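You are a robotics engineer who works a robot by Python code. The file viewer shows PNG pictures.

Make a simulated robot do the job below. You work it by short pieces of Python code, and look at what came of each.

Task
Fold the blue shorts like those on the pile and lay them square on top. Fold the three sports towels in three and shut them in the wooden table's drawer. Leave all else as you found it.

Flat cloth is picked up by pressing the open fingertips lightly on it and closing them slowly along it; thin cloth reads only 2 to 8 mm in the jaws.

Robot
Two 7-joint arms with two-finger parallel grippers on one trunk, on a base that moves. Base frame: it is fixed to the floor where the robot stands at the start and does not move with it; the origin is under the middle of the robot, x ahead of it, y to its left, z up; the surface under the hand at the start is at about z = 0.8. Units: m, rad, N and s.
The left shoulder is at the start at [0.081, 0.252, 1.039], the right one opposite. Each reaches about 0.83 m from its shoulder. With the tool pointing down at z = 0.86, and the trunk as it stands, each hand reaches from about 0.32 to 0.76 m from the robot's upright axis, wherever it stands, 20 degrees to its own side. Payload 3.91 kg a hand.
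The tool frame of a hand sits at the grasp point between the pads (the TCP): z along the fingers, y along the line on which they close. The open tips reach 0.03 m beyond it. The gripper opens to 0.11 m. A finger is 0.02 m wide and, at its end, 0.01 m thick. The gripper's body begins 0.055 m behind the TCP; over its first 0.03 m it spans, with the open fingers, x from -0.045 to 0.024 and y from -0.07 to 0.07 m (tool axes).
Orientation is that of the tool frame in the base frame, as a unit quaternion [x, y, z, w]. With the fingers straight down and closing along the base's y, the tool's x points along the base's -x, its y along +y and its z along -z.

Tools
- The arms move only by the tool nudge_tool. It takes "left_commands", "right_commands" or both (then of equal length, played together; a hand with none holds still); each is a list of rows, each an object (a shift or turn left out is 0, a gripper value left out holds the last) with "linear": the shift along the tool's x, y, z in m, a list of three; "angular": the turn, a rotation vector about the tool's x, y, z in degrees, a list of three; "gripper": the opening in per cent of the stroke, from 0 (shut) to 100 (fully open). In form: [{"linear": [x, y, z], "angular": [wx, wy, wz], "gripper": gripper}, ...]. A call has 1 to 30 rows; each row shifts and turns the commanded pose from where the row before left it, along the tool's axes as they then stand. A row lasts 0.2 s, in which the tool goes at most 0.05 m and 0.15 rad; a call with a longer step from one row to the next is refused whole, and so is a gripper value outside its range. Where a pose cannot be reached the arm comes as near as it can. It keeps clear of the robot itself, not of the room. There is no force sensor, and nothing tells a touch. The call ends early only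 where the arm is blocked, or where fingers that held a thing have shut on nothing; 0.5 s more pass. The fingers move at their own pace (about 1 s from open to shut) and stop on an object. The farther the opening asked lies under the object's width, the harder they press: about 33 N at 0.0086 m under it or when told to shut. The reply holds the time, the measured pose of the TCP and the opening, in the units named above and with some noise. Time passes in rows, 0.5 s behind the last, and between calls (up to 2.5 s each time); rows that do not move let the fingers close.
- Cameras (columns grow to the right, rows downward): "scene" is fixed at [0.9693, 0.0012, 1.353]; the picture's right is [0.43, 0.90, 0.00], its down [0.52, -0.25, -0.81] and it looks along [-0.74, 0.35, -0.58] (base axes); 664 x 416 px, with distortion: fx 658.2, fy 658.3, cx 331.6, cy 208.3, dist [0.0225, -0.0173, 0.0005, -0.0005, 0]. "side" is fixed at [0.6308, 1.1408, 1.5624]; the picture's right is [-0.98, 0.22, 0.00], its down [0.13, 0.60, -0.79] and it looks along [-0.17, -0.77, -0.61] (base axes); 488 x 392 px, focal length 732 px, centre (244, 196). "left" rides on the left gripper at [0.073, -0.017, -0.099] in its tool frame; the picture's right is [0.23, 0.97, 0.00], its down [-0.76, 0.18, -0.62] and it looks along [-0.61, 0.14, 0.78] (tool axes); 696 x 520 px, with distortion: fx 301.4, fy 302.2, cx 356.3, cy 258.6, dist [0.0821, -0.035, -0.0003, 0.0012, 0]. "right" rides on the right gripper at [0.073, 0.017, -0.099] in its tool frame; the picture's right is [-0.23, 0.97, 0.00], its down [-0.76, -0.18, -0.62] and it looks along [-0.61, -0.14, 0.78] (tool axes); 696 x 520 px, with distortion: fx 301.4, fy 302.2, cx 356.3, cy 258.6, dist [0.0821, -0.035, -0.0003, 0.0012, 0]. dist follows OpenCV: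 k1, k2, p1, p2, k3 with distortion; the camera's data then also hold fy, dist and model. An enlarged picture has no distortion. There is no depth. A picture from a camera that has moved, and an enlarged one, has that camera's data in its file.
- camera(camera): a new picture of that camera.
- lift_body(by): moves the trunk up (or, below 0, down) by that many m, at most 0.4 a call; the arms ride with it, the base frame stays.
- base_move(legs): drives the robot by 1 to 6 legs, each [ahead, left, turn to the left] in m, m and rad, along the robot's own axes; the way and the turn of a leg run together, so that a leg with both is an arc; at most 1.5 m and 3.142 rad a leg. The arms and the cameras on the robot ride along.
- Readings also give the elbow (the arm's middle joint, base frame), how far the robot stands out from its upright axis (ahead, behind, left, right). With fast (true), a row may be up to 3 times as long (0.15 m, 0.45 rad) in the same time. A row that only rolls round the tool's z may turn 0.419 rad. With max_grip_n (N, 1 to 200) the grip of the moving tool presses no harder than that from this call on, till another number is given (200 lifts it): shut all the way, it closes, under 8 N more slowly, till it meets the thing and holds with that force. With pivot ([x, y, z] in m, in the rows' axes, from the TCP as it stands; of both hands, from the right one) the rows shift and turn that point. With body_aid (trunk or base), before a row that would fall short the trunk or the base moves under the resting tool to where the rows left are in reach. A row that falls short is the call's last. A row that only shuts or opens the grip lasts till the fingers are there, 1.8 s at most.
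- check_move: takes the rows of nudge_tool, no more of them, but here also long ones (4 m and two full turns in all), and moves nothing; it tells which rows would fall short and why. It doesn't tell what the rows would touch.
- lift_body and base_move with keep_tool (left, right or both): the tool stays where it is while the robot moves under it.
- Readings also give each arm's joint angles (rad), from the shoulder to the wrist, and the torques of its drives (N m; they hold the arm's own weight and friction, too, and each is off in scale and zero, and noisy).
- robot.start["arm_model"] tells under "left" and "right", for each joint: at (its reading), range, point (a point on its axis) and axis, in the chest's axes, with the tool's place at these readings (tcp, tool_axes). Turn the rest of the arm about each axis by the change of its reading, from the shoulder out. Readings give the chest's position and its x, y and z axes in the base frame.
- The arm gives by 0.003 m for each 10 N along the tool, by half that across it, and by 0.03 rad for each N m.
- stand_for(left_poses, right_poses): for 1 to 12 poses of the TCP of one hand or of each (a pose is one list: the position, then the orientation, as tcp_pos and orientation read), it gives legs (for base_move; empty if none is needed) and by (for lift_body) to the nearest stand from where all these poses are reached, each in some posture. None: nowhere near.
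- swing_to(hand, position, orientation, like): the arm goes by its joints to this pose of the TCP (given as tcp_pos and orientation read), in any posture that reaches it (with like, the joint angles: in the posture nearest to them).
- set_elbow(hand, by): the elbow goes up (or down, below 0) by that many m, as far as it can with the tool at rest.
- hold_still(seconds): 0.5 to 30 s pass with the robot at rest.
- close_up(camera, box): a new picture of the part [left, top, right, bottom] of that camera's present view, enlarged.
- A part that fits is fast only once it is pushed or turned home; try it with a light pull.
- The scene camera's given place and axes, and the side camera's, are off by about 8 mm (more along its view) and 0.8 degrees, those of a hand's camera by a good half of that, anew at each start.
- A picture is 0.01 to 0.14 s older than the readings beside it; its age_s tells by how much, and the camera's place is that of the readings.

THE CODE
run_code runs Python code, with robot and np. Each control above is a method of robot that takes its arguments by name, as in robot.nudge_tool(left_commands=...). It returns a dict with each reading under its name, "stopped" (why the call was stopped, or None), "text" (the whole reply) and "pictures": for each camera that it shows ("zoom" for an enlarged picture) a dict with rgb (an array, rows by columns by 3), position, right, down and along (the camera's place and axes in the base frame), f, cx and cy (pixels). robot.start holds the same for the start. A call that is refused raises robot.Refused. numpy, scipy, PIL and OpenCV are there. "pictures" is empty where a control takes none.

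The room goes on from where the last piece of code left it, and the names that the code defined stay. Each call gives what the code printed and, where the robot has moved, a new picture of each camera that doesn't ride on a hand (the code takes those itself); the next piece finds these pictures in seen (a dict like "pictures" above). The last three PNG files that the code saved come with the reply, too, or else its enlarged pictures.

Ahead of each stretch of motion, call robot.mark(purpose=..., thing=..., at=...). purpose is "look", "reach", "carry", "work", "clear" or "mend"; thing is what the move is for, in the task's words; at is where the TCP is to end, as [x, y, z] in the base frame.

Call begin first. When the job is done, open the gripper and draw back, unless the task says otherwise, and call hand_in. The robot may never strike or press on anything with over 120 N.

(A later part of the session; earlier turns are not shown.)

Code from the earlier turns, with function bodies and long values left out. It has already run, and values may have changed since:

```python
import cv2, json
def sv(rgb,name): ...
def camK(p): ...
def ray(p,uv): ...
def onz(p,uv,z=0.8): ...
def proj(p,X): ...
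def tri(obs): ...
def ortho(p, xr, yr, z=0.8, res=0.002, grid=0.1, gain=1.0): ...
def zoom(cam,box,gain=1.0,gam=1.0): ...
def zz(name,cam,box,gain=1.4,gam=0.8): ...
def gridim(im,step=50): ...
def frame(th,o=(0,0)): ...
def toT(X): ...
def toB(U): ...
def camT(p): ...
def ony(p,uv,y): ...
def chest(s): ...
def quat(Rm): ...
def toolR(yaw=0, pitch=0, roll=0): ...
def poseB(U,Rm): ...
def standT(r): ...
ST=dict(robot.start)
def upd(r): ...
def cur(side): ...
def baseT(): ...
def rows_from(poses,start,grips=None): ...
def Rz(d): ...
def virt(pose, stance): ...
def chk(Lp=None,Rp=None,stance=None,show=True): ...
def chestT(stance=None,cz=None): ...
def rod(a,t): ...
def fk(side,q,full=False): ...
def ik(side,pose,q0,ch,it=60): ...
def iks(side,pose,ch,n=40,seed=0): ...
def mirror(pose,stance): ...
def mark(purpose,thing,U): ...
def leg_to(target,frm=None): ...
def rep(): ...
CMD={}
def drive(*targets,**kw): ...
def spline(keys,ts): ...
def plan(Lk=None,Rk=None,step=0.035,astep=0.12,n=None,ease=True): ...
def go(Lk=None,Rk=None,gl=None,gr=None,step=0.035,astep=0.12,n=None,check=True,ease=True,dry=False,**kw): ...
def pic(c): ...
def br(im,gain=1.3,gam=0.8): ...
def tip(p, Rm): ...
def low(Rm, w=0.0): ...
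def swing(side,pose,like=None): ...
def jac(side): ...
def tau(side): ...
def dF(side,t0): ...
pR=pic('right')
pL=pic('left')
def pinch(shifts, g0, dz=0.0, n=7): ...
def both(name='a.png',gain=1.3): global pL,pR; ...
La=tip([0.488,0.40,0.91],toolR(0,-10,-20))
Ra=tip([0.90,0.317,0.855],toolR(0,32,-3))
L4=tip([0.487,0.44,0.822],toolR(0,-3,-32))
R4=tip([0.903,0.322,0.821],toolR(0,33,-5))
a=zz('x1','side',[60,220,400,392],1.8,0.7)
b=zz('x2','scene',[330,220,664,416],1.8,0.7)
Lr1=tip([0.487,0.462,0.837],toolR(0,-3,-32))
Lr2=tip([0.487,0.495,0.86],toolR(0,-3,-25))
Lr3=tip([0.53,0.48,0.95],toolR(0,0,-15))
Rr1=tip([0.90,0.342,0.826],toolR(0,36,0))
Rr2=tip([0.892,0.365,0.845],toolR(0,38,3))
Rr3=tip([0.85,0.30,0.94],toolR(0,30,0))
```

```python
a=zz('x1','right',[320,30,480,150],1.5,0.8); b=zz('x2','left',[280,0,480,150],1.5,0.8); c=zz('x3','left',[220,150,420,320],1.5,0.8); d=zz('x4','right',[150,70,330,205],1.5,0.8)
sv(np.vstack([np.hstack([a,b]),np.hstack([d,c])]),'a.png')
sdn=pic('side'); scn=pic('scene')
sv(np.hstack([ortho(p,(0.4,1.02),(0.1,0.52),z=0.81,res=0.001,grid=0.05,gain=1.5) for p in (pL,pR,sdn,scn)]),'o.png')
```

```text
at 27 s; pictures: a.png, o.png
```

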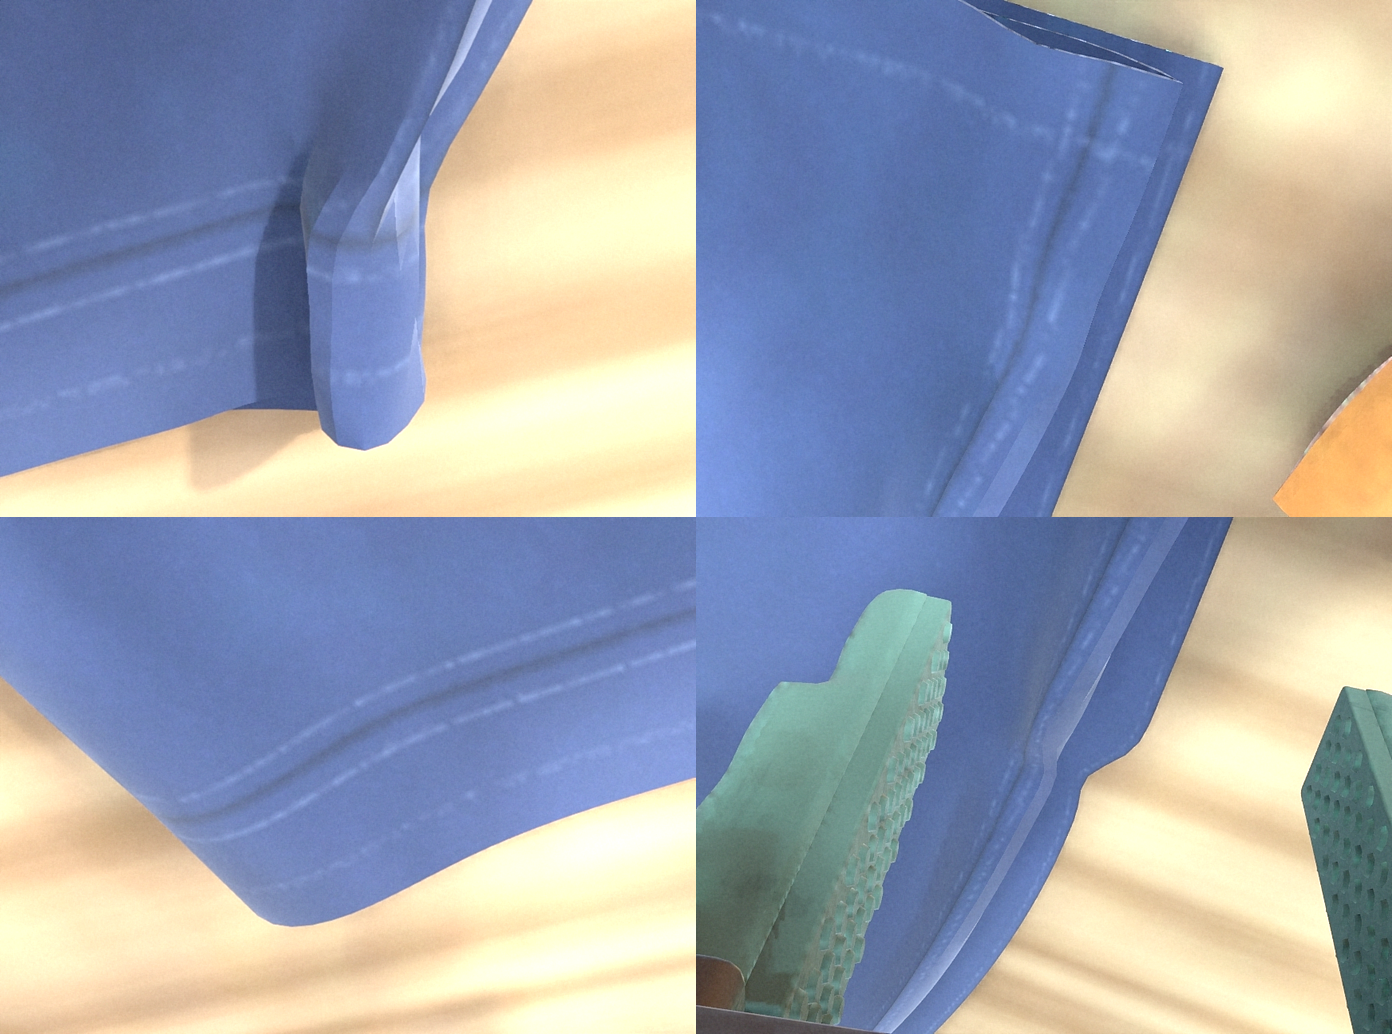

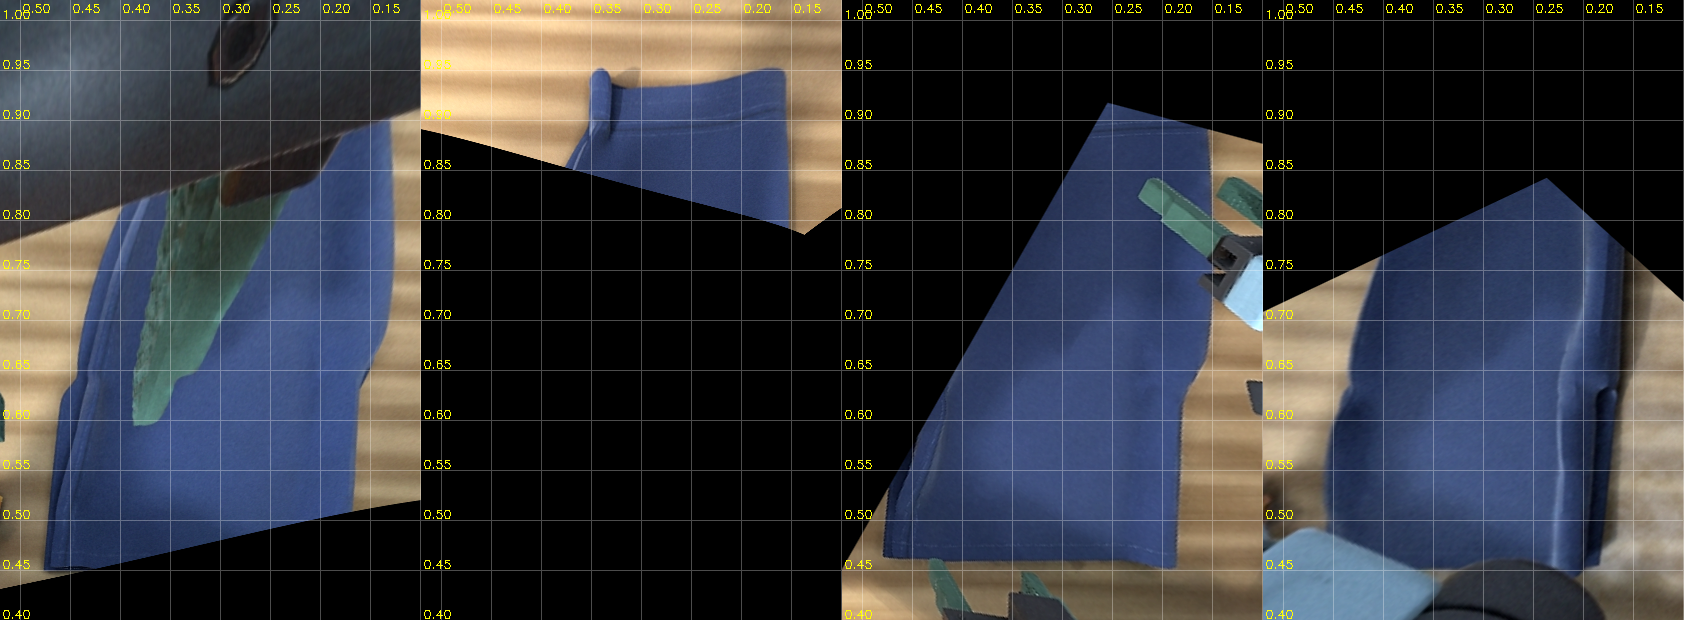

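```python
def RL2(p,lean=12): return toolR(0,p,-lean)
def RR2(p,lean=12): return toolR(0,p,lean)
vc=0.258
for sA,sB,pf in [((0.23,0.26,0),(-0.06,0.26,0),60),((0.23,0.26,0),(-0.10,0.26,0),70)]:
    hw=0.068
    keys=[(0.908,0.88,12,0.085,sA),(0.908,0.808,12,0.085,sA),(0.908,0.808,12,hw,sA),(0.80,1.0,45,hw,sA),(0.80-(sA[0]-sB[0]),1.0,45,hw,sB),(0.41,0.84,pf,hw,sB)]
    Lp=[tip([u,vc+w,z],RL2(p)) for u,z,p,w,s in keys]; Rp=[tip([u,vc-w,z],RR2(p)) for u,z,p,w,s in keys]
    chk(Lp,Rp,[k[-1] for k in keys])
    for side,ps in (('left',Lp),('right',Rp)):
        q=ST[side+'_joint angles']
        for p,k in zip(ps,keys):
            q,e,pts=ik(side,p,q,chestT(k[-1])); print(side,q.round(2),round(e,4),pts[3].round(2),pts[5].round(2))
```

```text
every row is in reach
left [ 2.14  0.35 -1.38  1.19  1.48 -1.44  0.81] 0.0002 [0.64 0.59 1.04] [0.86 0.39 1.09]
left [ 2.03  0.35 -1.42  1.2   1.41 -1.33  0.81] 0.0001 [0.63 0.6  1.01] [0.86 0.39 1.02]
left [ 2.04  0.31 -1.43  1.17  1.41 -1.33  0.83] 0.0 [0.64 0.58 1.01] [0.86 0.37 1.02]
left [ 2.32  0.6  -1.39  2.07  1.07 -1.44  1.41] 0.0001 [0.6  0.67 1.09] [0.65 0.37 1.15]
left [ 2.32  0.6  -1.39  2.07  1.07 -1.44  1.41] 0.0001 [0.31 0.67 1.09] [0.36 0.37 1.15]
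left [ 1.98  0.57 -1.81  2.48  0.17 -1.66  1.83] 0.0052 [0.31 0.66 0.98] [0.23 0.37 0.95]
right [ 2.22  0.34 -1.51  1.17 -1.56  1.37 -2.33] 0.0001 [ 0.64 -0.08  1.06] [0.86 0.13 1.09]
right [ 2.11  0.35 -1.56  1.19 -1.62  1.26 -2.32] 0.0001 [ 0.64 -0.08  1.03] [0.86 0.13 1.02]
right [ 2.11  0.3  -1.56  1.16 -1.62  1.26 -2.31] 0.0 [ 0.64 -0.07  1.03] [0.86 0.14 1.02]
right [ 2.46  0.6  -1.55  2.07 -2.02  1.33 -1.67] 0.0001 [ 0.59 -0.16  1.13] [0.65 0.14 1.15]
right [ 2.46  0.6  -1.55  2.07 -2.02  1.33 -1.67] 0.0001 [ 0.3  -0.16  1.13] [0.36 0.14 1.15]
right [ 2.45  0.35 -2.23  2.48 -2.83  1.54 -0.82] 0.0031 [ 0.33 -0.09  1.12] [0.23 0.15 0.95]
right hand would fall short: row 6 (row 6: joint 3, 5 at its end (1 is at the shoulder); short by 0.012 m and 0.035 rad; another posture of the arm reaches the last pose; with body_aid the robot looks for a place from which the rows are in reach)
left [ 2.14  0.35 -1.38  1.19  1.48 -1.44  0.81] 0.0002 [0.64 0.59 1.04] [0.86 0.39 1.09]
left [ 2.03  0.35 -1.42  1.2   1.41 -1.33  0.81] 0.0001 [0.63 0.6  1.01] [0.86 0.39 1.02]
left [ 2.04  0.31 -1.43  1.17  1.41 -1.33  0.83] 0.0 [0.64 0.58 1.01] [0.86 0.37 1.02]
left [ 2.32  0.6  -1.39  2.07  1.07 -1.44  1.41] 0.0001 [0.6  0.67 1.09] [0.65 0.37 1.15]
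left [ 2.32  0.6  -1.39  2.07  1.07 -1.44  1.41] 0.0001 [0.27 0.67 1.09] [0.32 0.37 1.15]
left [ 1.93  0.59 -1.85  2.39 -0.08 -1.59  1.79] 0.0 [0.27 0.67 0.97] [0.21 0.37 0.91]
right [ 2.22  0.34 -1.51  1.17 -1.56  1.37 -2.33] 0.0001 [ 0.64 -0.08  1.06] [0.86 0.13 1.09]
right [ 2.11  0.35 -1.56  1.19 -1.62  1.26 -2.32] 0.0001 [ 0.64 -0.08  1.03] [0.86 0.13 1.02]
right [ 2.11  0.3  -1.56  1.16 -1.62  1.26 -2.31] 0.0 [ 0.64 -0.07  1.03] [0.86 0.14 1.02]
right [ 2.46  0.6  -1.55  2.07 -2.02  1.33 -1.67] 0.0001 [ 0.59 -0.16  1.13] [0.65 0.14 1.15]
right [ 2.46  0.6  -1.55  2.07 -2.02  1.33 -1.67] 0.0001 [ 0.26 -0.16  1.13] [0.32 0.14 1.15]
right [ 2.7  -0.02 -2.54  2.38 -2.83  1.51 -0.39] 0.0134 [0.28 0.03 1.19] [0.21 0.16 0.92]
at 27 s; pictures: scene, side
```

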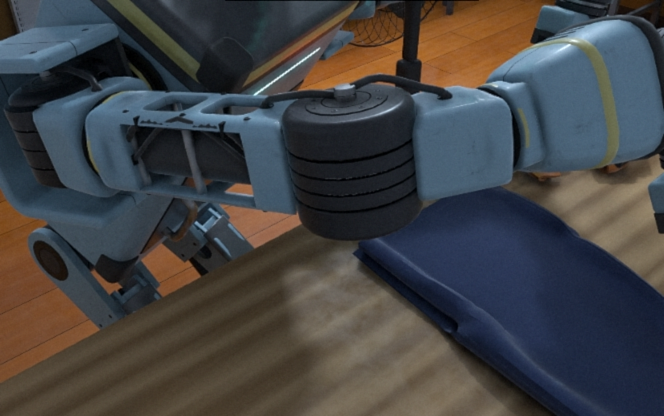

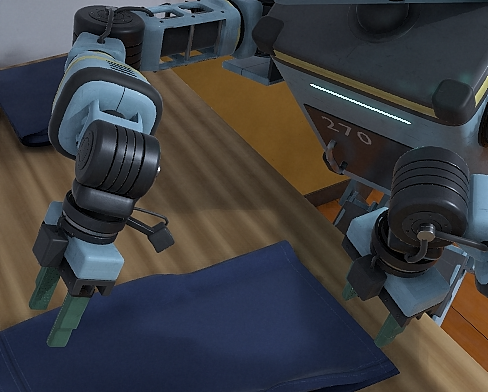

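```python
mark('reach','blue shorts',[0.905,0.34,0.835])
r=drive((0.23,0.26,0)); rep()
r=go([tip([0.905,0.345,0.875],RL2(6,11))],[tip([0.905,0.172,0.875],RR2(6,11))],gl=50,gr=50); rep(); both()
sv(np.hstack([ortho(p,(0.8,1.0),(0.1,0.45),z=0.808,res=0.0005,grid=0.025,gain=1.5) for p in (pL,pR)]),'o.png')
```

```text
left [0.699  0.4787 0.9792] z [-0.09 -0.24 -0.97] y [ 0.32  0.91 -0.26] w 0.0553 q [ 2.19  0.89 -1.24  1.88  1.92 -1.74  0.72] elb [0.54 0.75 1.06]
right [0.9252 0.1999 0.9665] z [ 0.47 -0.17 -0.86] y [0.33 0.94 0.  ] w 0.0549 q [ 2.37  0.14 -1.66  1.12 -1.86  1.48 -1.81] elb [ 0.64 -0.01  1.11]
base [0.231 0.256 0.762] chest [0.294 0.259 1.051] t 29.1 stopped None
left err mm [ 0.4  1.3 -0.9] deg 0.17 w 0.0553 N 8
right err mm [ 0.9  0.8 -0.5] deg 0.24 w 0.0549 N 8
left [0.9024 0.3521 0.9034] z [ 0.1  -0.19 -0.98] y [ 0.02  0.98 -0.19] w 0.0553 q [ 2.16  0.25 -1.39  1.01  1.55 -1.52  0.73] elb [0.64 0.57 1.04]
right [0.9028 0.167  0.9038] z [ 0.1   0.19 -0.98] y [-0.02  0.98  0.19] w 0.0549 q [ 2.2   0.3  -1.48  1.05 -1.51  1.47 -2.39] elb [ 0.64 -0.06  1.06]
base [0.231 0.256 0.762] chest [0.295 0.26  1.048] t 31.1 stopped None
at 31 s; pictures: scene, side, a.png, o.png
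```

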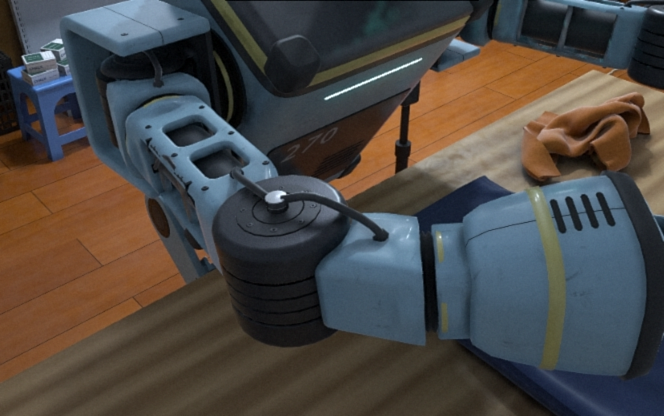

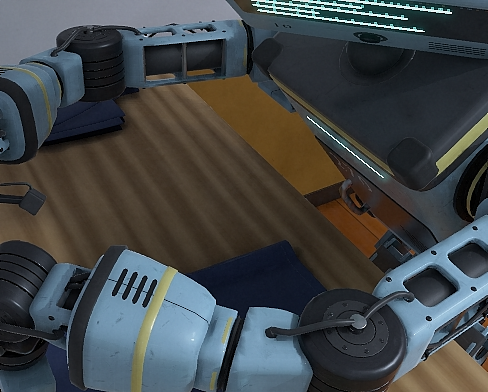

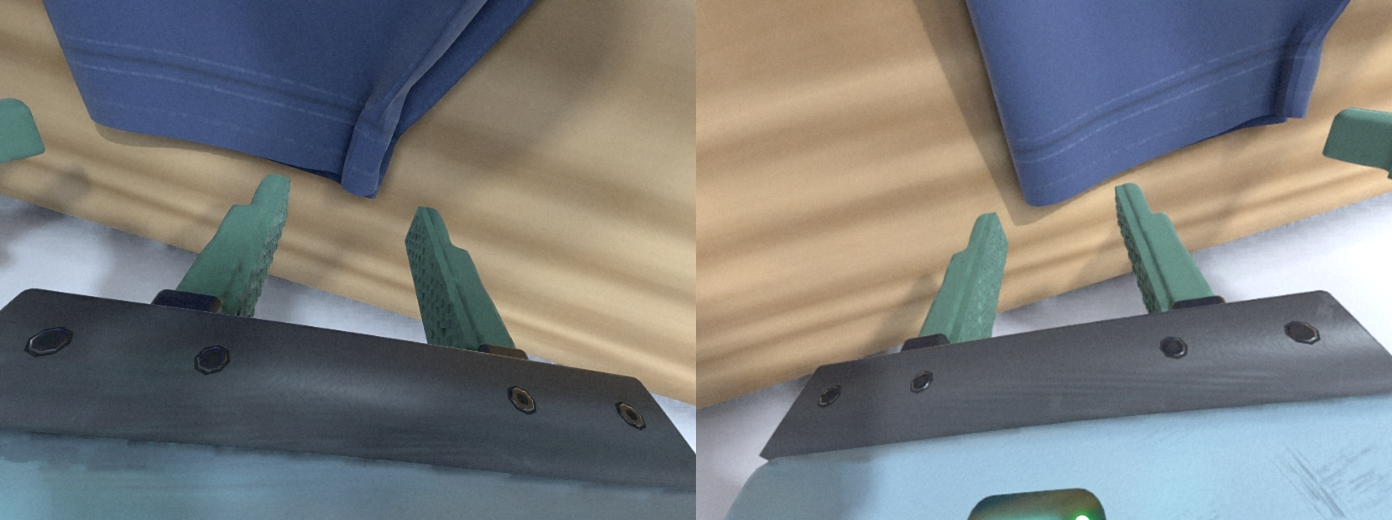

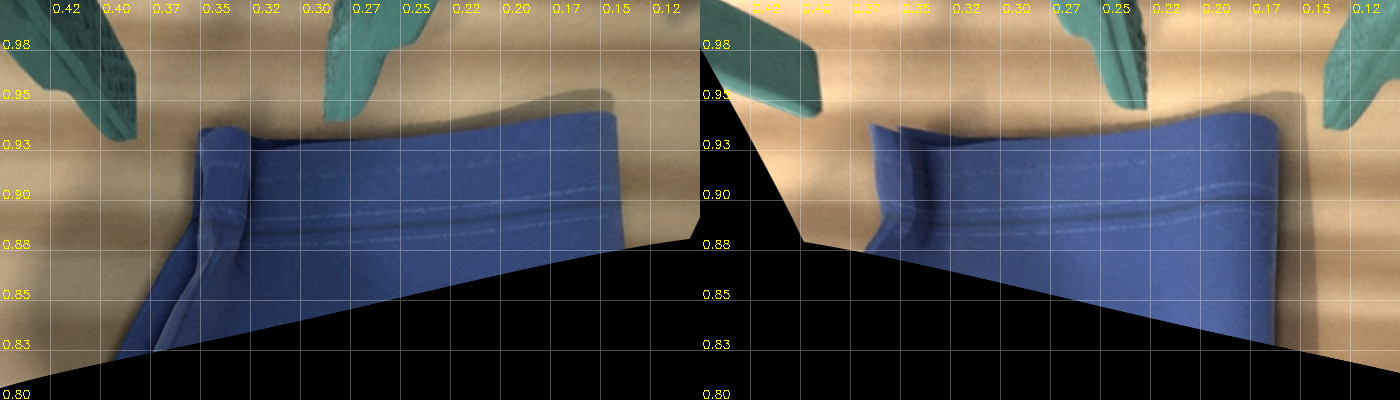

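```python
RLw,RRw=RL2(6,11),RR2(6,11)
gL=np.array([0.903,0.336,0.807]); gR=np.array([0.903,0.181,0.807])
go([tip(gL,RLw),tip(gL+[0,-0.011,-0.005],RLw)],[tip(gR,RRw),tip(gR+[0,0.011,-0.005],RRw)],dry=True)
t0={s:tau(s) for s in ('left','right')}
r=go([tip(gL+[0,0,0.03],RLw),tip(gL,RLw)],[tip(gR+[0,0,0.03],RRw),tip(gR,RRw)],step=0.015)
for s in t0: print(s,dF(s,t0[s]).round(1))
both()
```

```text
CHECK 3 every row is in reach
left err mm [0.7 0.3 4.3] deg 0.45 w 0.0549 N 5
right err mm [-0.2  0.8  1.5] deg 0.36 w 0.0549 N 5
left [-1.6  2.3  8.8]
right [2.3 0.6 2.7]
at 32 s; pictures: scene, side, a.png
```

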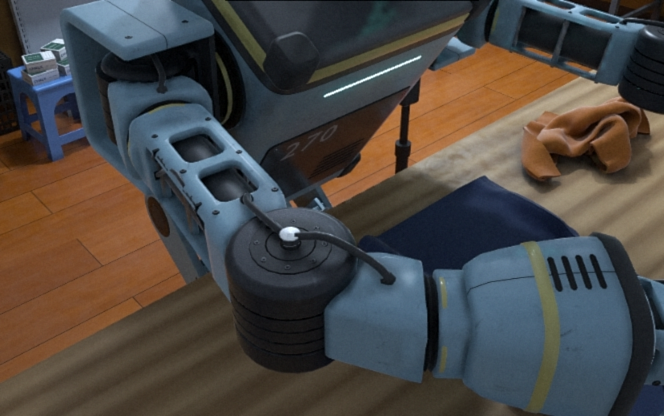

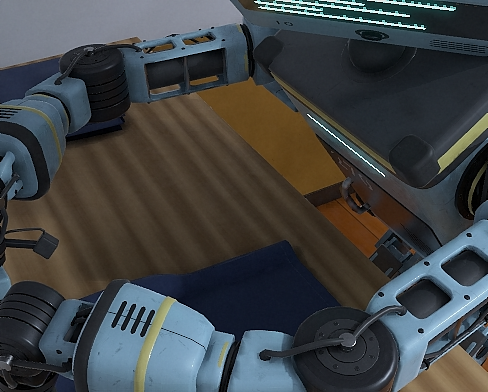

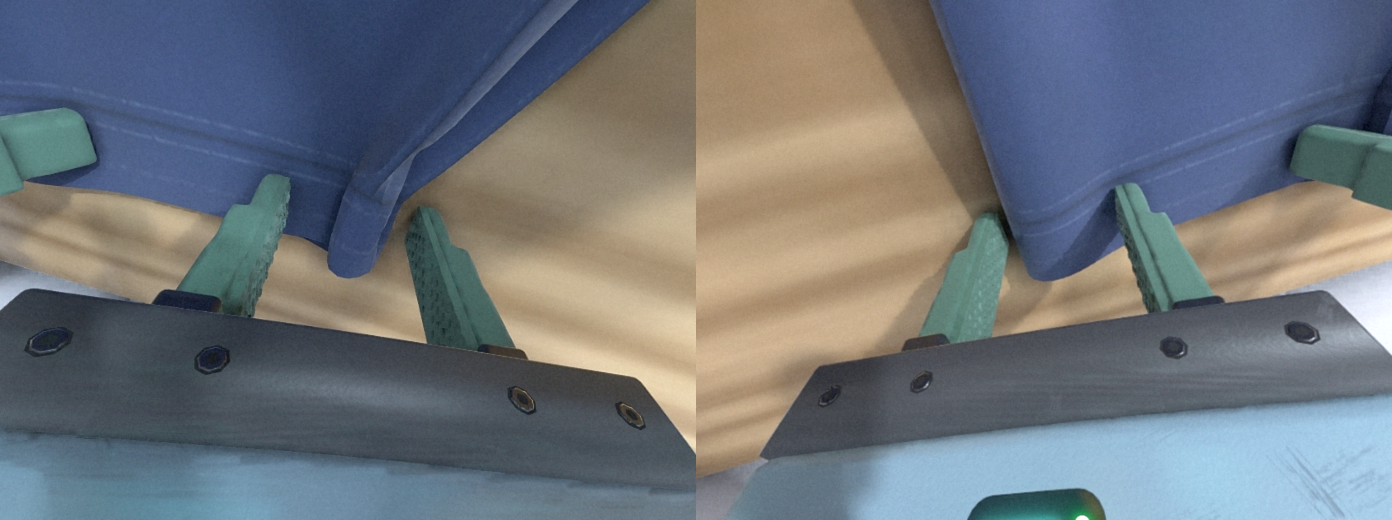

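```python
mark('work','blue shorts',CMD['left'][0]+[0,-0.011,0])
r=pinch({'left':[0,-0.012,-0.002],'right':[0,0.012,-0.004]},50)
for s in t0: print(s,dF(s,t0[s]).round(1))
both()
a=zz('x1','left',[240,110,480,290],1.5); b=zz('x2','right',[240,120,480,300],1.3); sv(np.hstack([a,b]),'b.png')
```

```text
left err mm [0.2 0.1 6. ] w 0.0063 None
right err mm [-0.5  0.5  3.5] w 0.008 None
left [-0.9  2.6 11.7]
right [-0.5 -3.3  6.8]
at 35 s; pictures: scene, side, a.png, b.png
```

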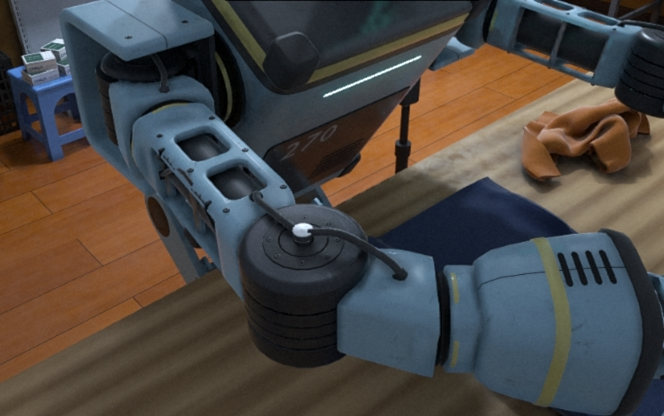

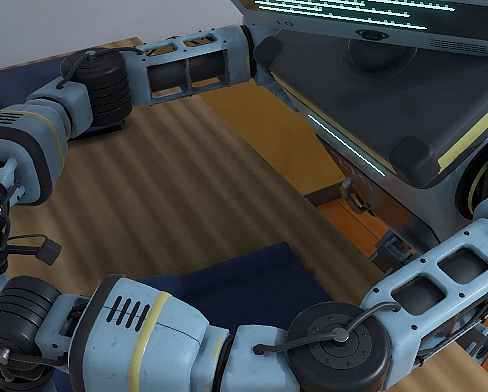

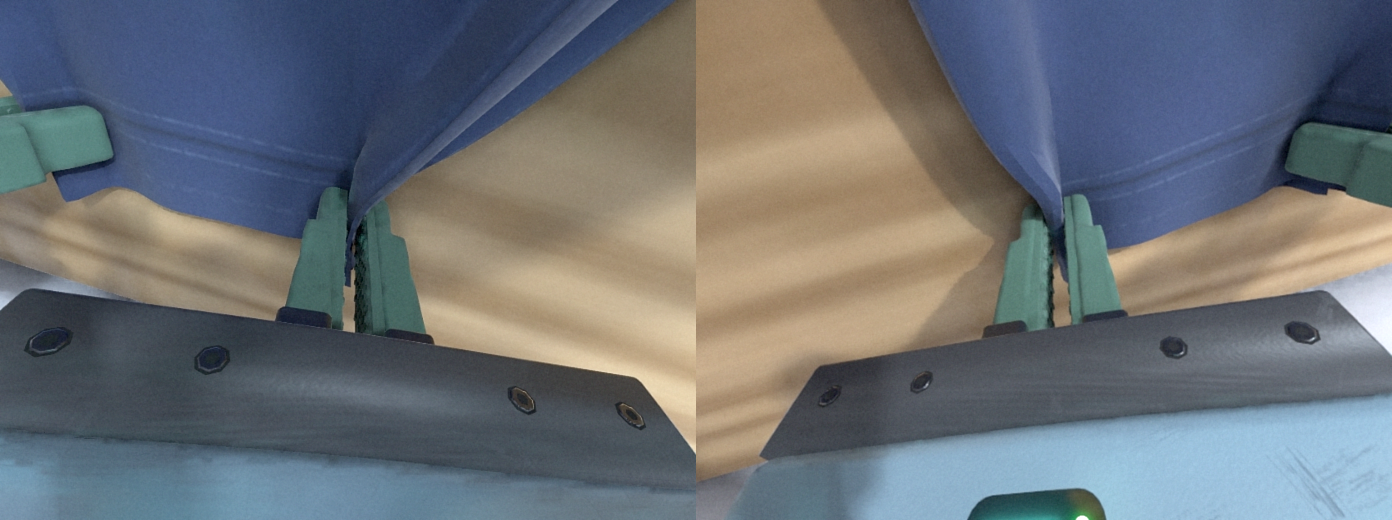

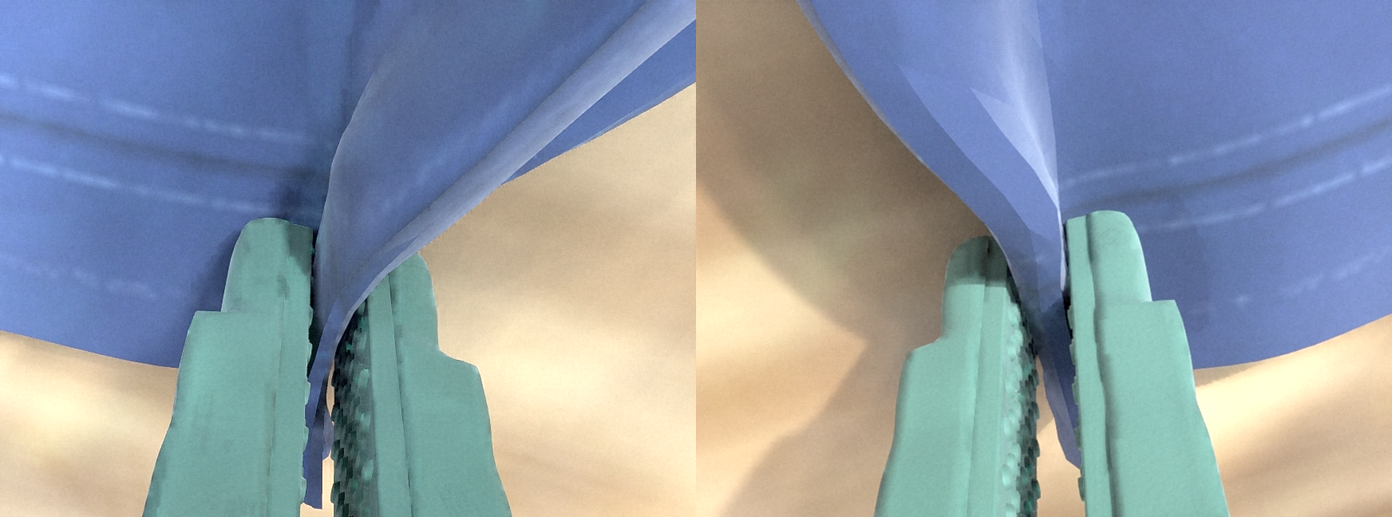

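```python
vl,vr=0.324,0.193
def W(u,z,p,lean=11): return [tip([u,vl,z],RL2(p,lean))],[tip([u,vr,z],RR2(p,lean))]
def Ws(*keys):
    return [W(*k)[0][0] for k in keys],[W(*k)[1][0] for k in keys]
mark('work','blue shorts',[0.39,0.324,0.86])
r=go(*Ws((0.895,0.85,10),(0.86,0.925,22),(0.79,1.0,38)),step=0.025); rep(); both()
```

```text
left err mm [ 0.7  1.  -0.4] deg 0.38 w 0.0053 N 10
right err mm [ 0.4  0.7 -0. ] deg 0.4 w 0.0066 N 10
left [0.7725 0.3307 1.0228] z [ 0.61 -0.19 -0.77] y [ 0.12  0.98 -0.15] w 0.0053 q [ 2.35  0.55 -1.38  2.    1.21 -1.47  1.38] elb [0.6  0.66 1.1 ]
right [0.7723 0.188  1.0232] z [ 0.6   0.2  -0.77] y [-0.12  0.98  0.16] w 0.0066 q [ 2.42  0.59 -1.46  2.01 -1.88  1.42 -1.73] elb [ 0.6  -0.15  1.12]
base [0.231 0.256 0.762] chest [0.295 0.26  1.051] t 37.2 stopped None
at 38 s; pictures: scene, side, a.png
```

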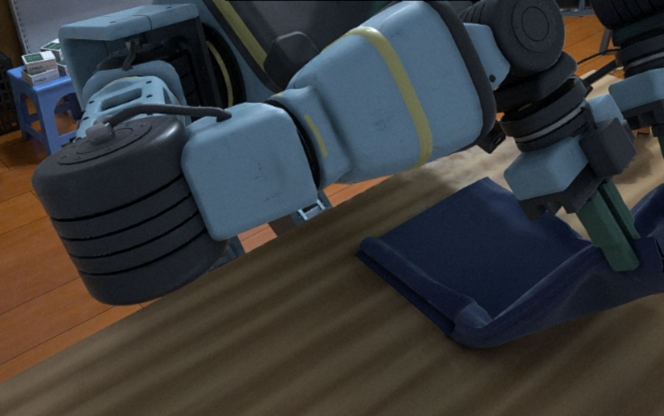

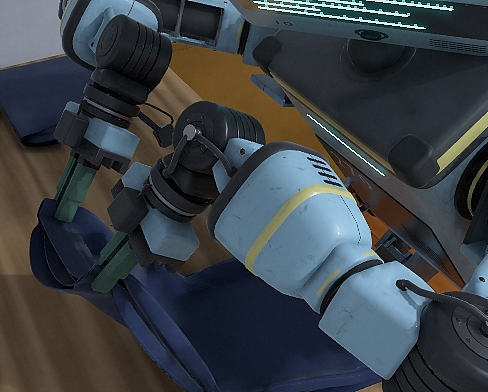

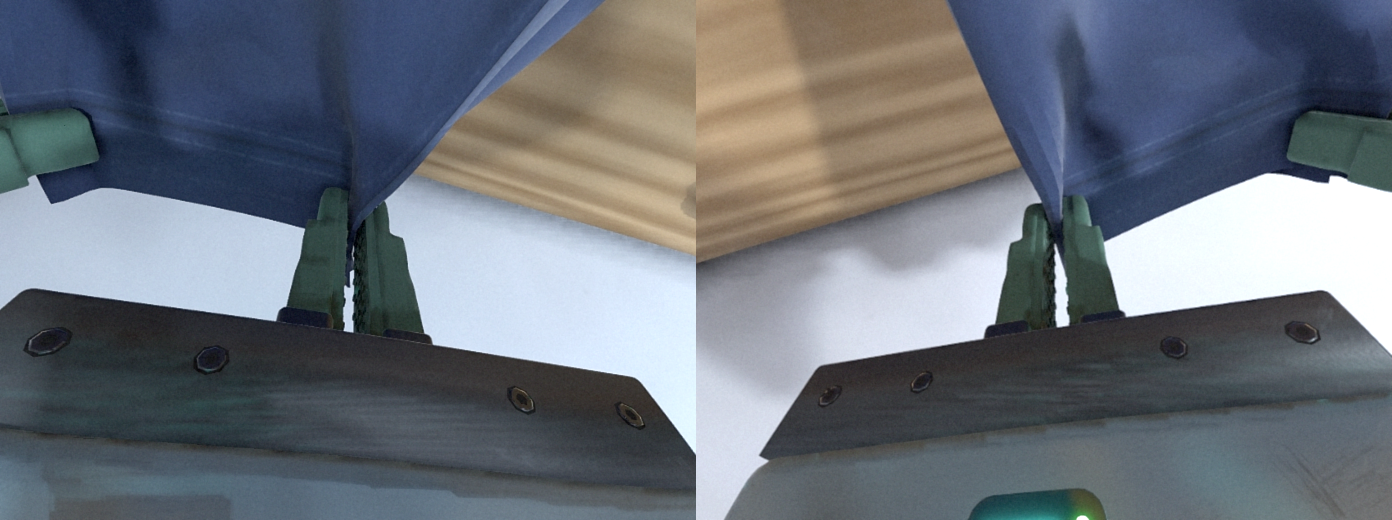

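```python
a=zz('x1','side',[0,170,260,392],1.8,0.7)
b=baseT(); r=drive((b[0]-0.28,b[1],b[2])); rep(); both()
b_=zz('x2','side',[100,130,420,392],1.8,0.7); c=zz('x3','scene',[280,80,664,380],1.8,0.7)
sv(np.hstack([cv2.resize(x,(int(500*x.shape[1]/x.shape[0]),500)) for x in (a,b_,c)]),'b.png')
```

```text
left [0.4997 0.3327 1.0222] z [ 0.61 -0.19 -0.77] y [ 0.11  0.98 -0.15] w 0.0053 q [ 2.35  0.55 -1.38  1.99  1.22 -1.48  1.38] elb [0.33 0.66 1.1 ]
right [0.4997 0.1904 1.0221] z [ 0.61  0.19 -0.77] y [-0.12  0.98  0.15] w 0.0066 q [ 2.42  0.58 -1.47  2.02 -1.89  1.42 -1.73] elb [ 0.33 -0.15  1.12]
base [-0.04   0.259  0.991] chest [0.022 0.26  1.052] t 40.2 stopped None
at 40 s; pictures: scene, side, a.png
```

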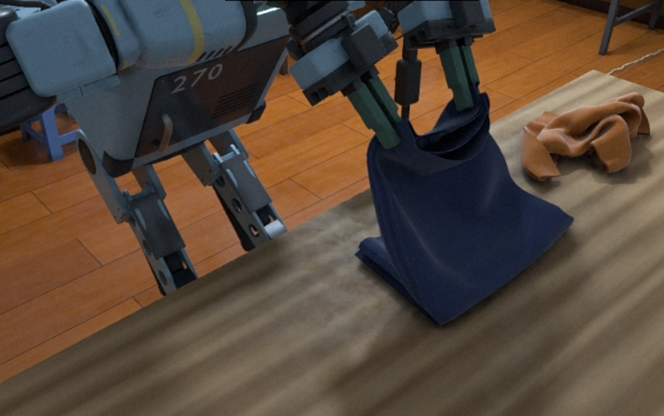

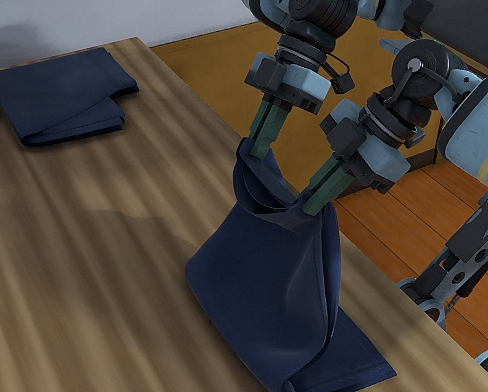

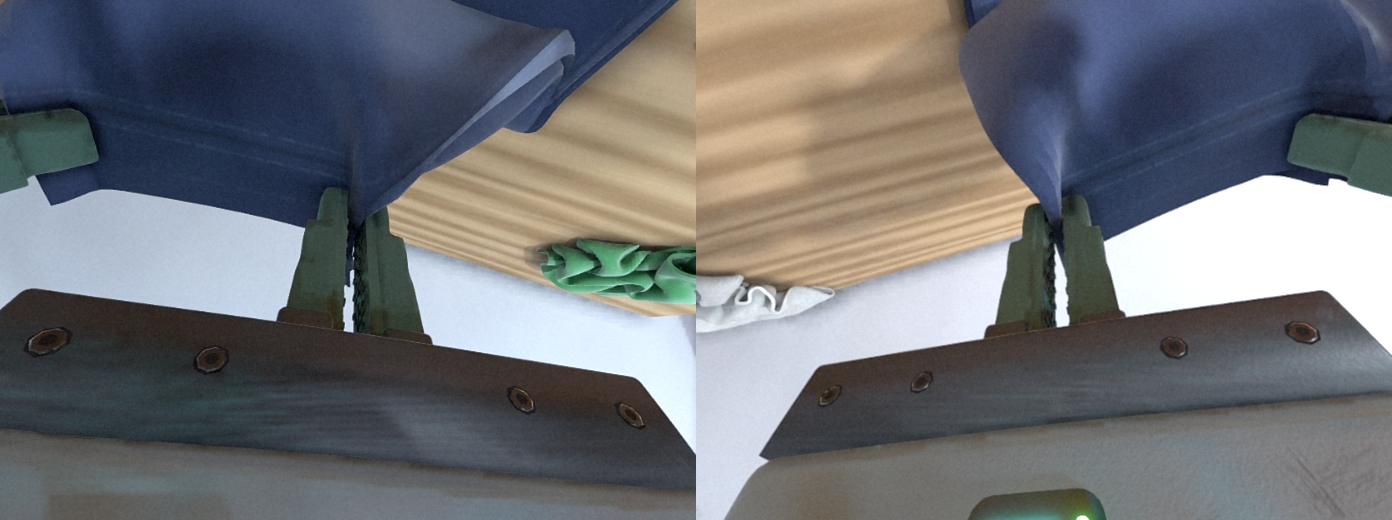

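```python
sdn=pic('side'); scn=pic('scene')
sv(np.hstack([ortho(p,(0.33,0.75),(0.1,0.55),z=0.808,res=0.0006,grid=0.025,gain=1.8) for p in (sdn,scn)]),'o.png')
b_=zz('x2','side',[150,130,420,392],1.8,0.7); c=zz('x3','scene',[320,80,620,340],1.8,0.7)
sv(np.hstack([cv2.resize(x,(int(600*x.shape[1]/x.shape[0]),600)) for x in (b_,c)]),'b.png')
```

```text
at 40 s; pictures: o.png, b.png
```

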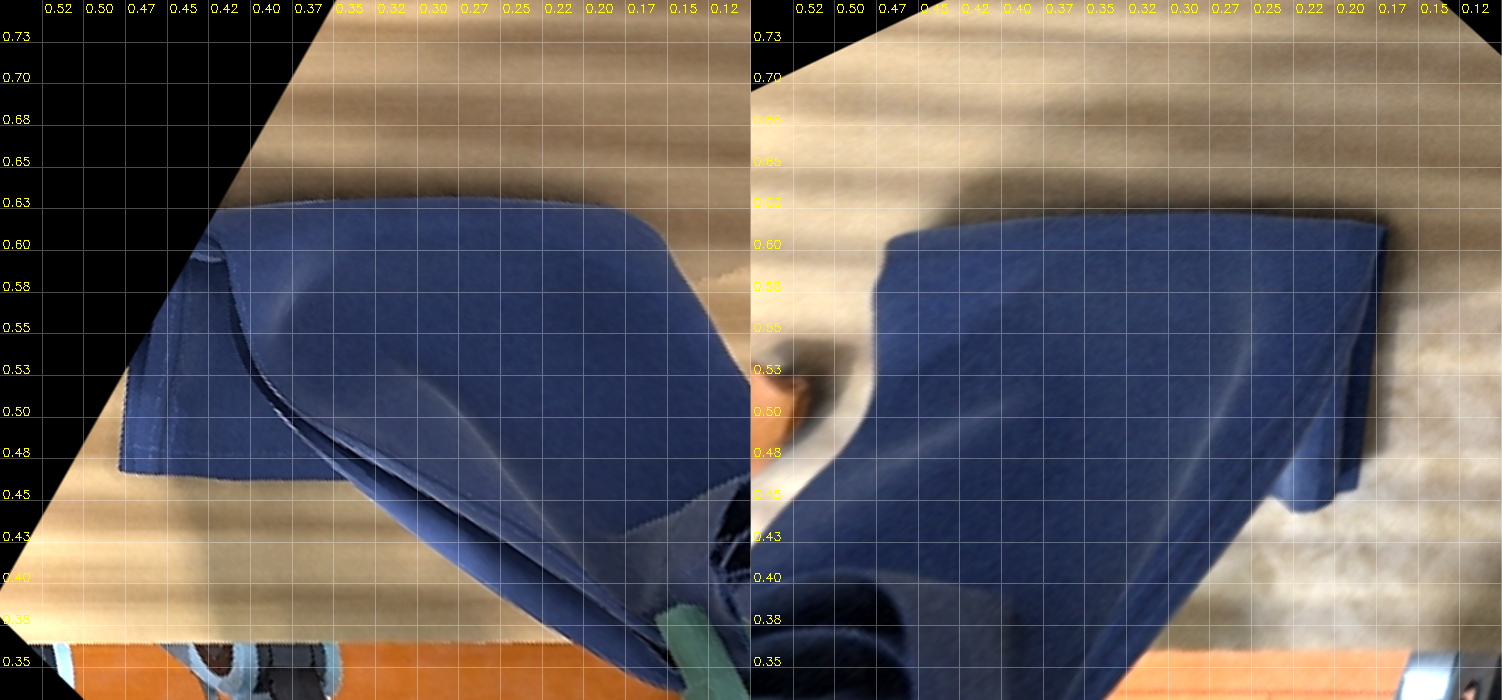

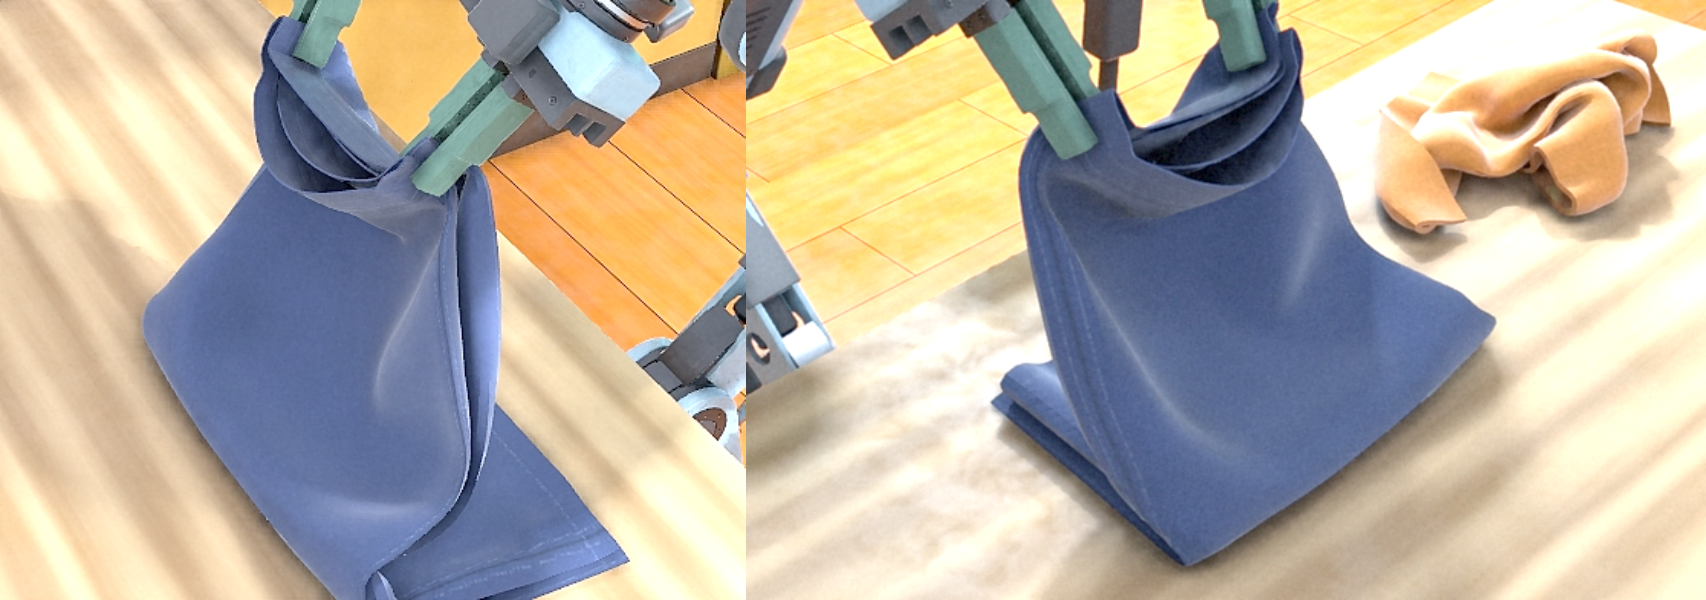

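```python
vl,vr=0.325,0.194
r=go(*Ws((0.535,0.96,48),(0.50,0.905,57),(0.465,0.862,60)),step=0.02); rep(); both()
def views(xr,yr,z=0.812,gain=1.8,res=0.0006):
    global sdn,scn
    sdn=pic('side'); scn=pic('scene')
    sv(np.hstack([ortho(p,xr,yr,z=z,res=res,grid=0.025,gain=gain) for p in (sdn,scn)]),'o.png')
views((0.33,0.75),(0.1,0.55))
b_=zz('x2','side',[170,170,440,392],1.8,0.7); c=zz('x3','scene',[300,110,620,350],1.8,0.7)
sv(np.hstack([cv2.resize(x,(int(600*x.shape[1]/x.shape[0]),600)) for x in (b_,c)]),'b.png')
```

```text
left err mm [-1.1 -0.3  0.5] deg 0.07 w 0.0053 N 9
right err mm [-0.9  0.1  0.4] deg 0.24 w 0.0063 N 9
left [0.4384 0.3305 0.8772] z [ 0.85 -0.19 -0.49] y [ 0.16  0.98 -0.09] w 0.0053 q [ 2.04  0.56 -1.73  2.39  0.28 -1.56  1.76] elb [0.33 0.67 1.  ]
right [0.4386 0.1884 0.8771] z [ 0.85  0.19 -0.49] y [-0.16  0.98  0.1 ] w 0.0063 q [ 2.1   0.59 -1.79  2.42 -2.84  1.57 -1.31] elb [ 0.34 -0.15  1.02]
base [-0.041  0.259  0.991] chest [0.022 0.26  1.051] t 42.5 stopped None
at 42 s; pictures: scene, side, a.png, o.png, b.png
```

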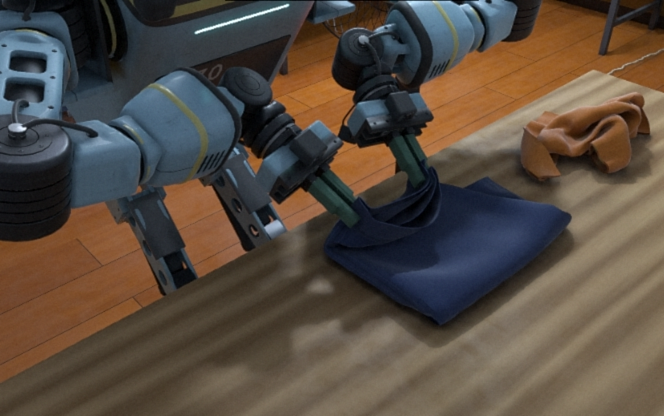

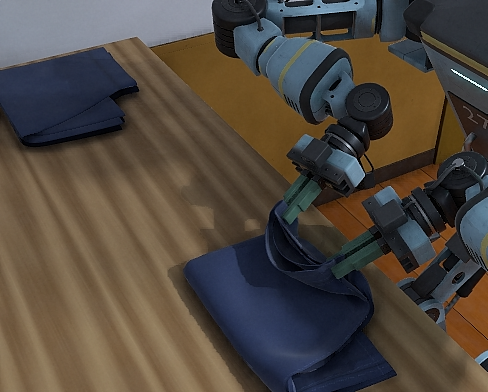

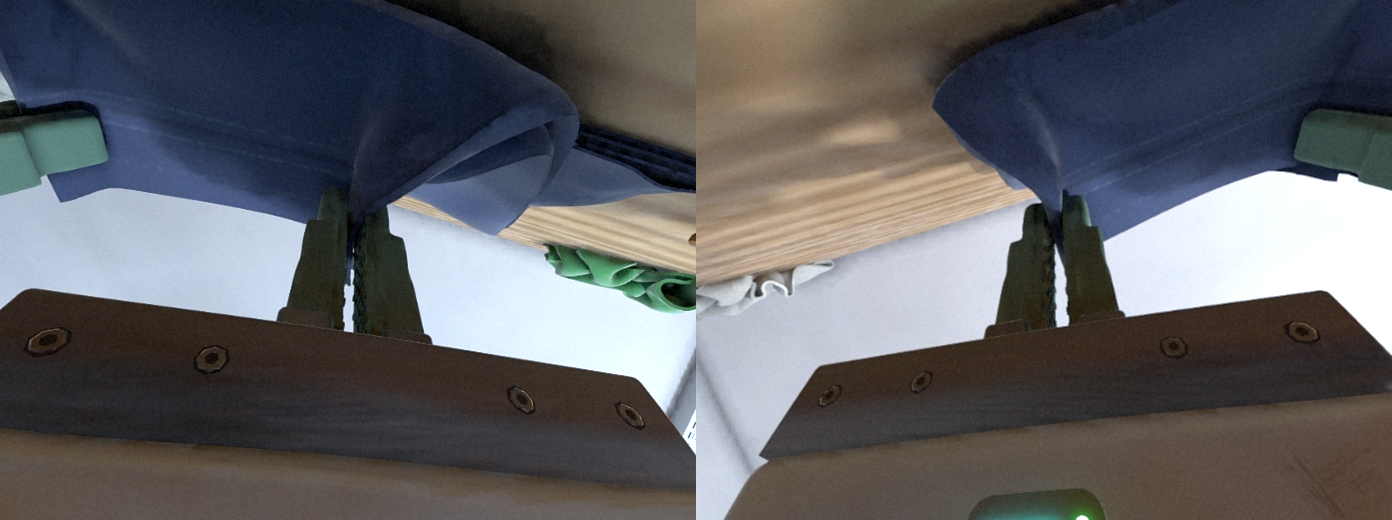

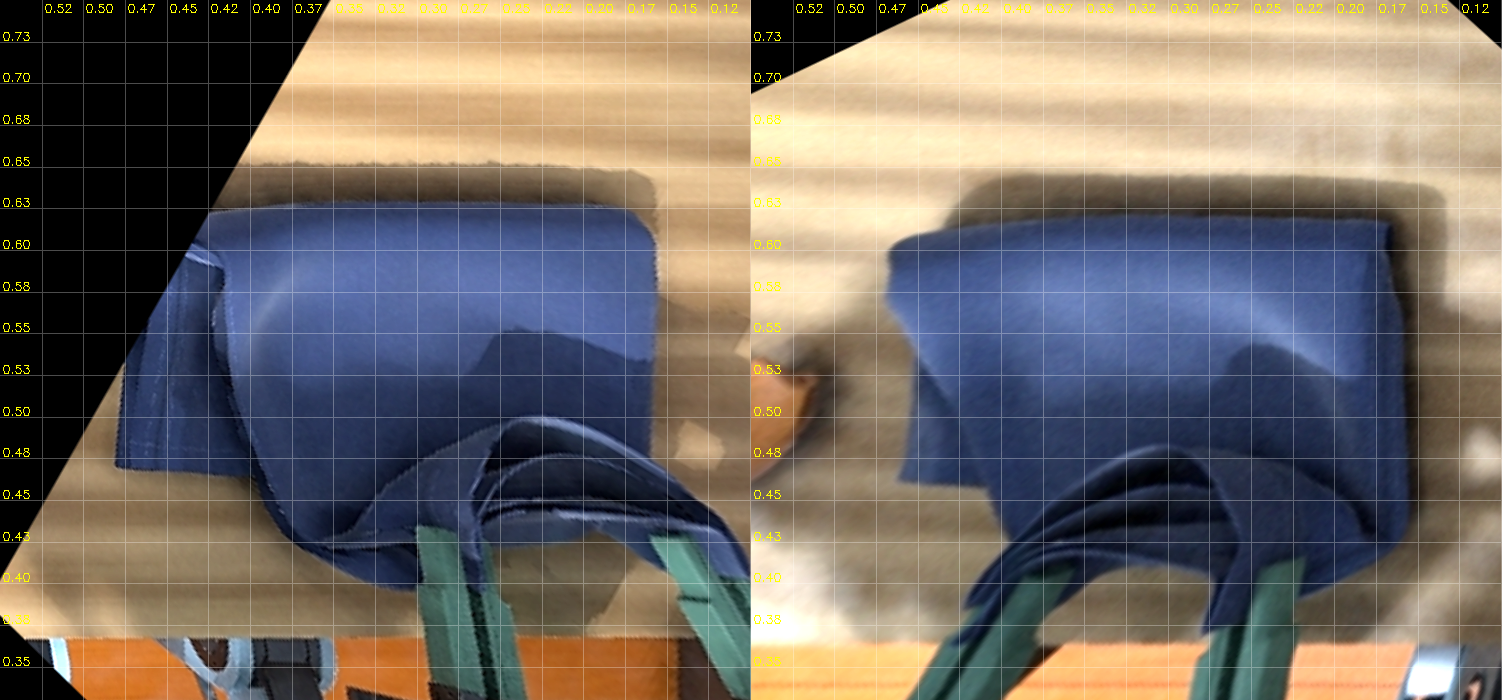

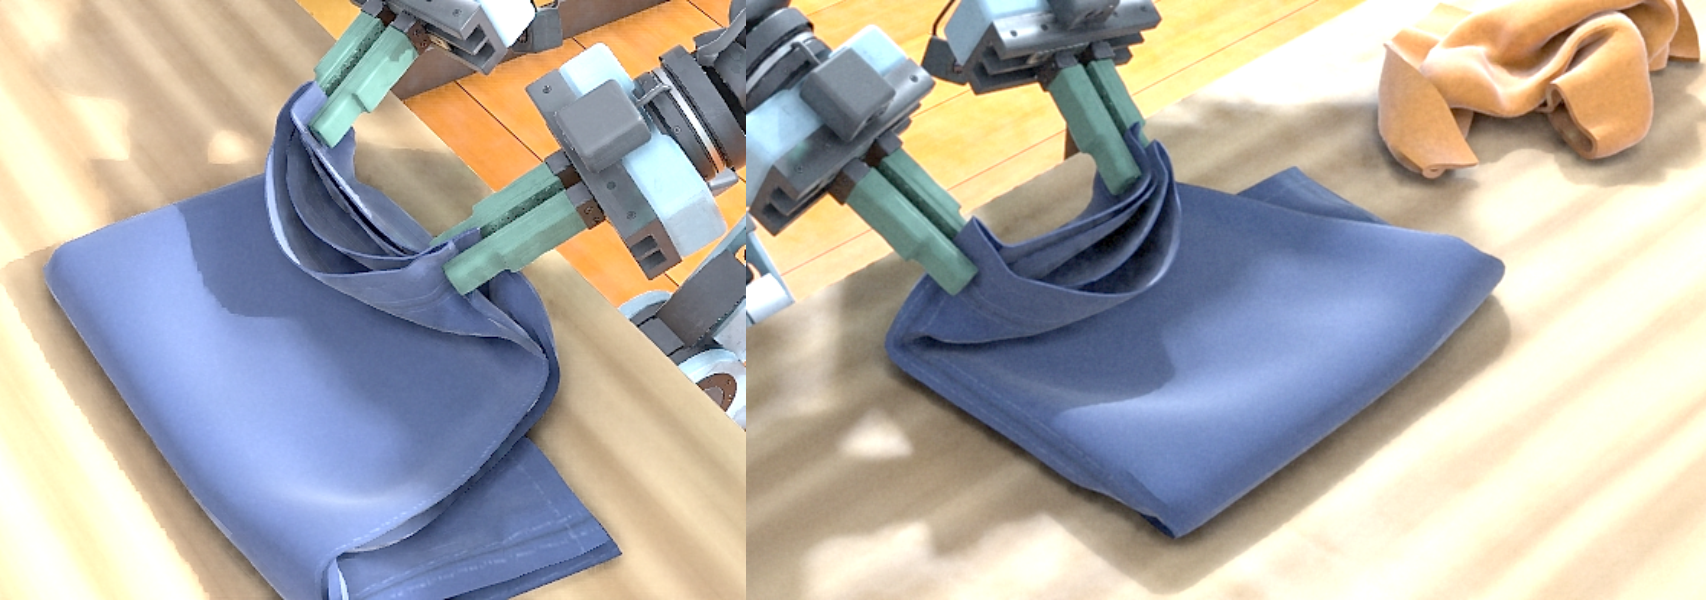

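```python
mark('mend','blue shorts',[0.42,0.33,0.87])
r=go(*Ws((0.53,0.94,60),(0.63,1.0,60),(0.735,0.995,58)),step=0.03); 
def sidez(b1=[150,130,440,392],b2=[300,60,640,380]):
    b_=zz('x2','side',b1,1.8,0.7); c=zz('x3','scene',b2,1.8,0.7)
    sv(np.hstack([cv2.resize(x,(int(600*x.shape[1]/x.shape[0]),600)) for x in (b_,c)]),'b.png')
views((0.33,0.75),(0.1,0.55)); sidez([60,130,400,392],[300,60,664,416])
```

```text
left err mm [-0.5 -0.2  0.7] deg 0.24 w 0.0053 N 11
right err mm [-0.4 -0.8 -0.2] deg 0.29 w 0.0063 N 11
at 46 s; pictures: scene, side, o.png, b.png
```

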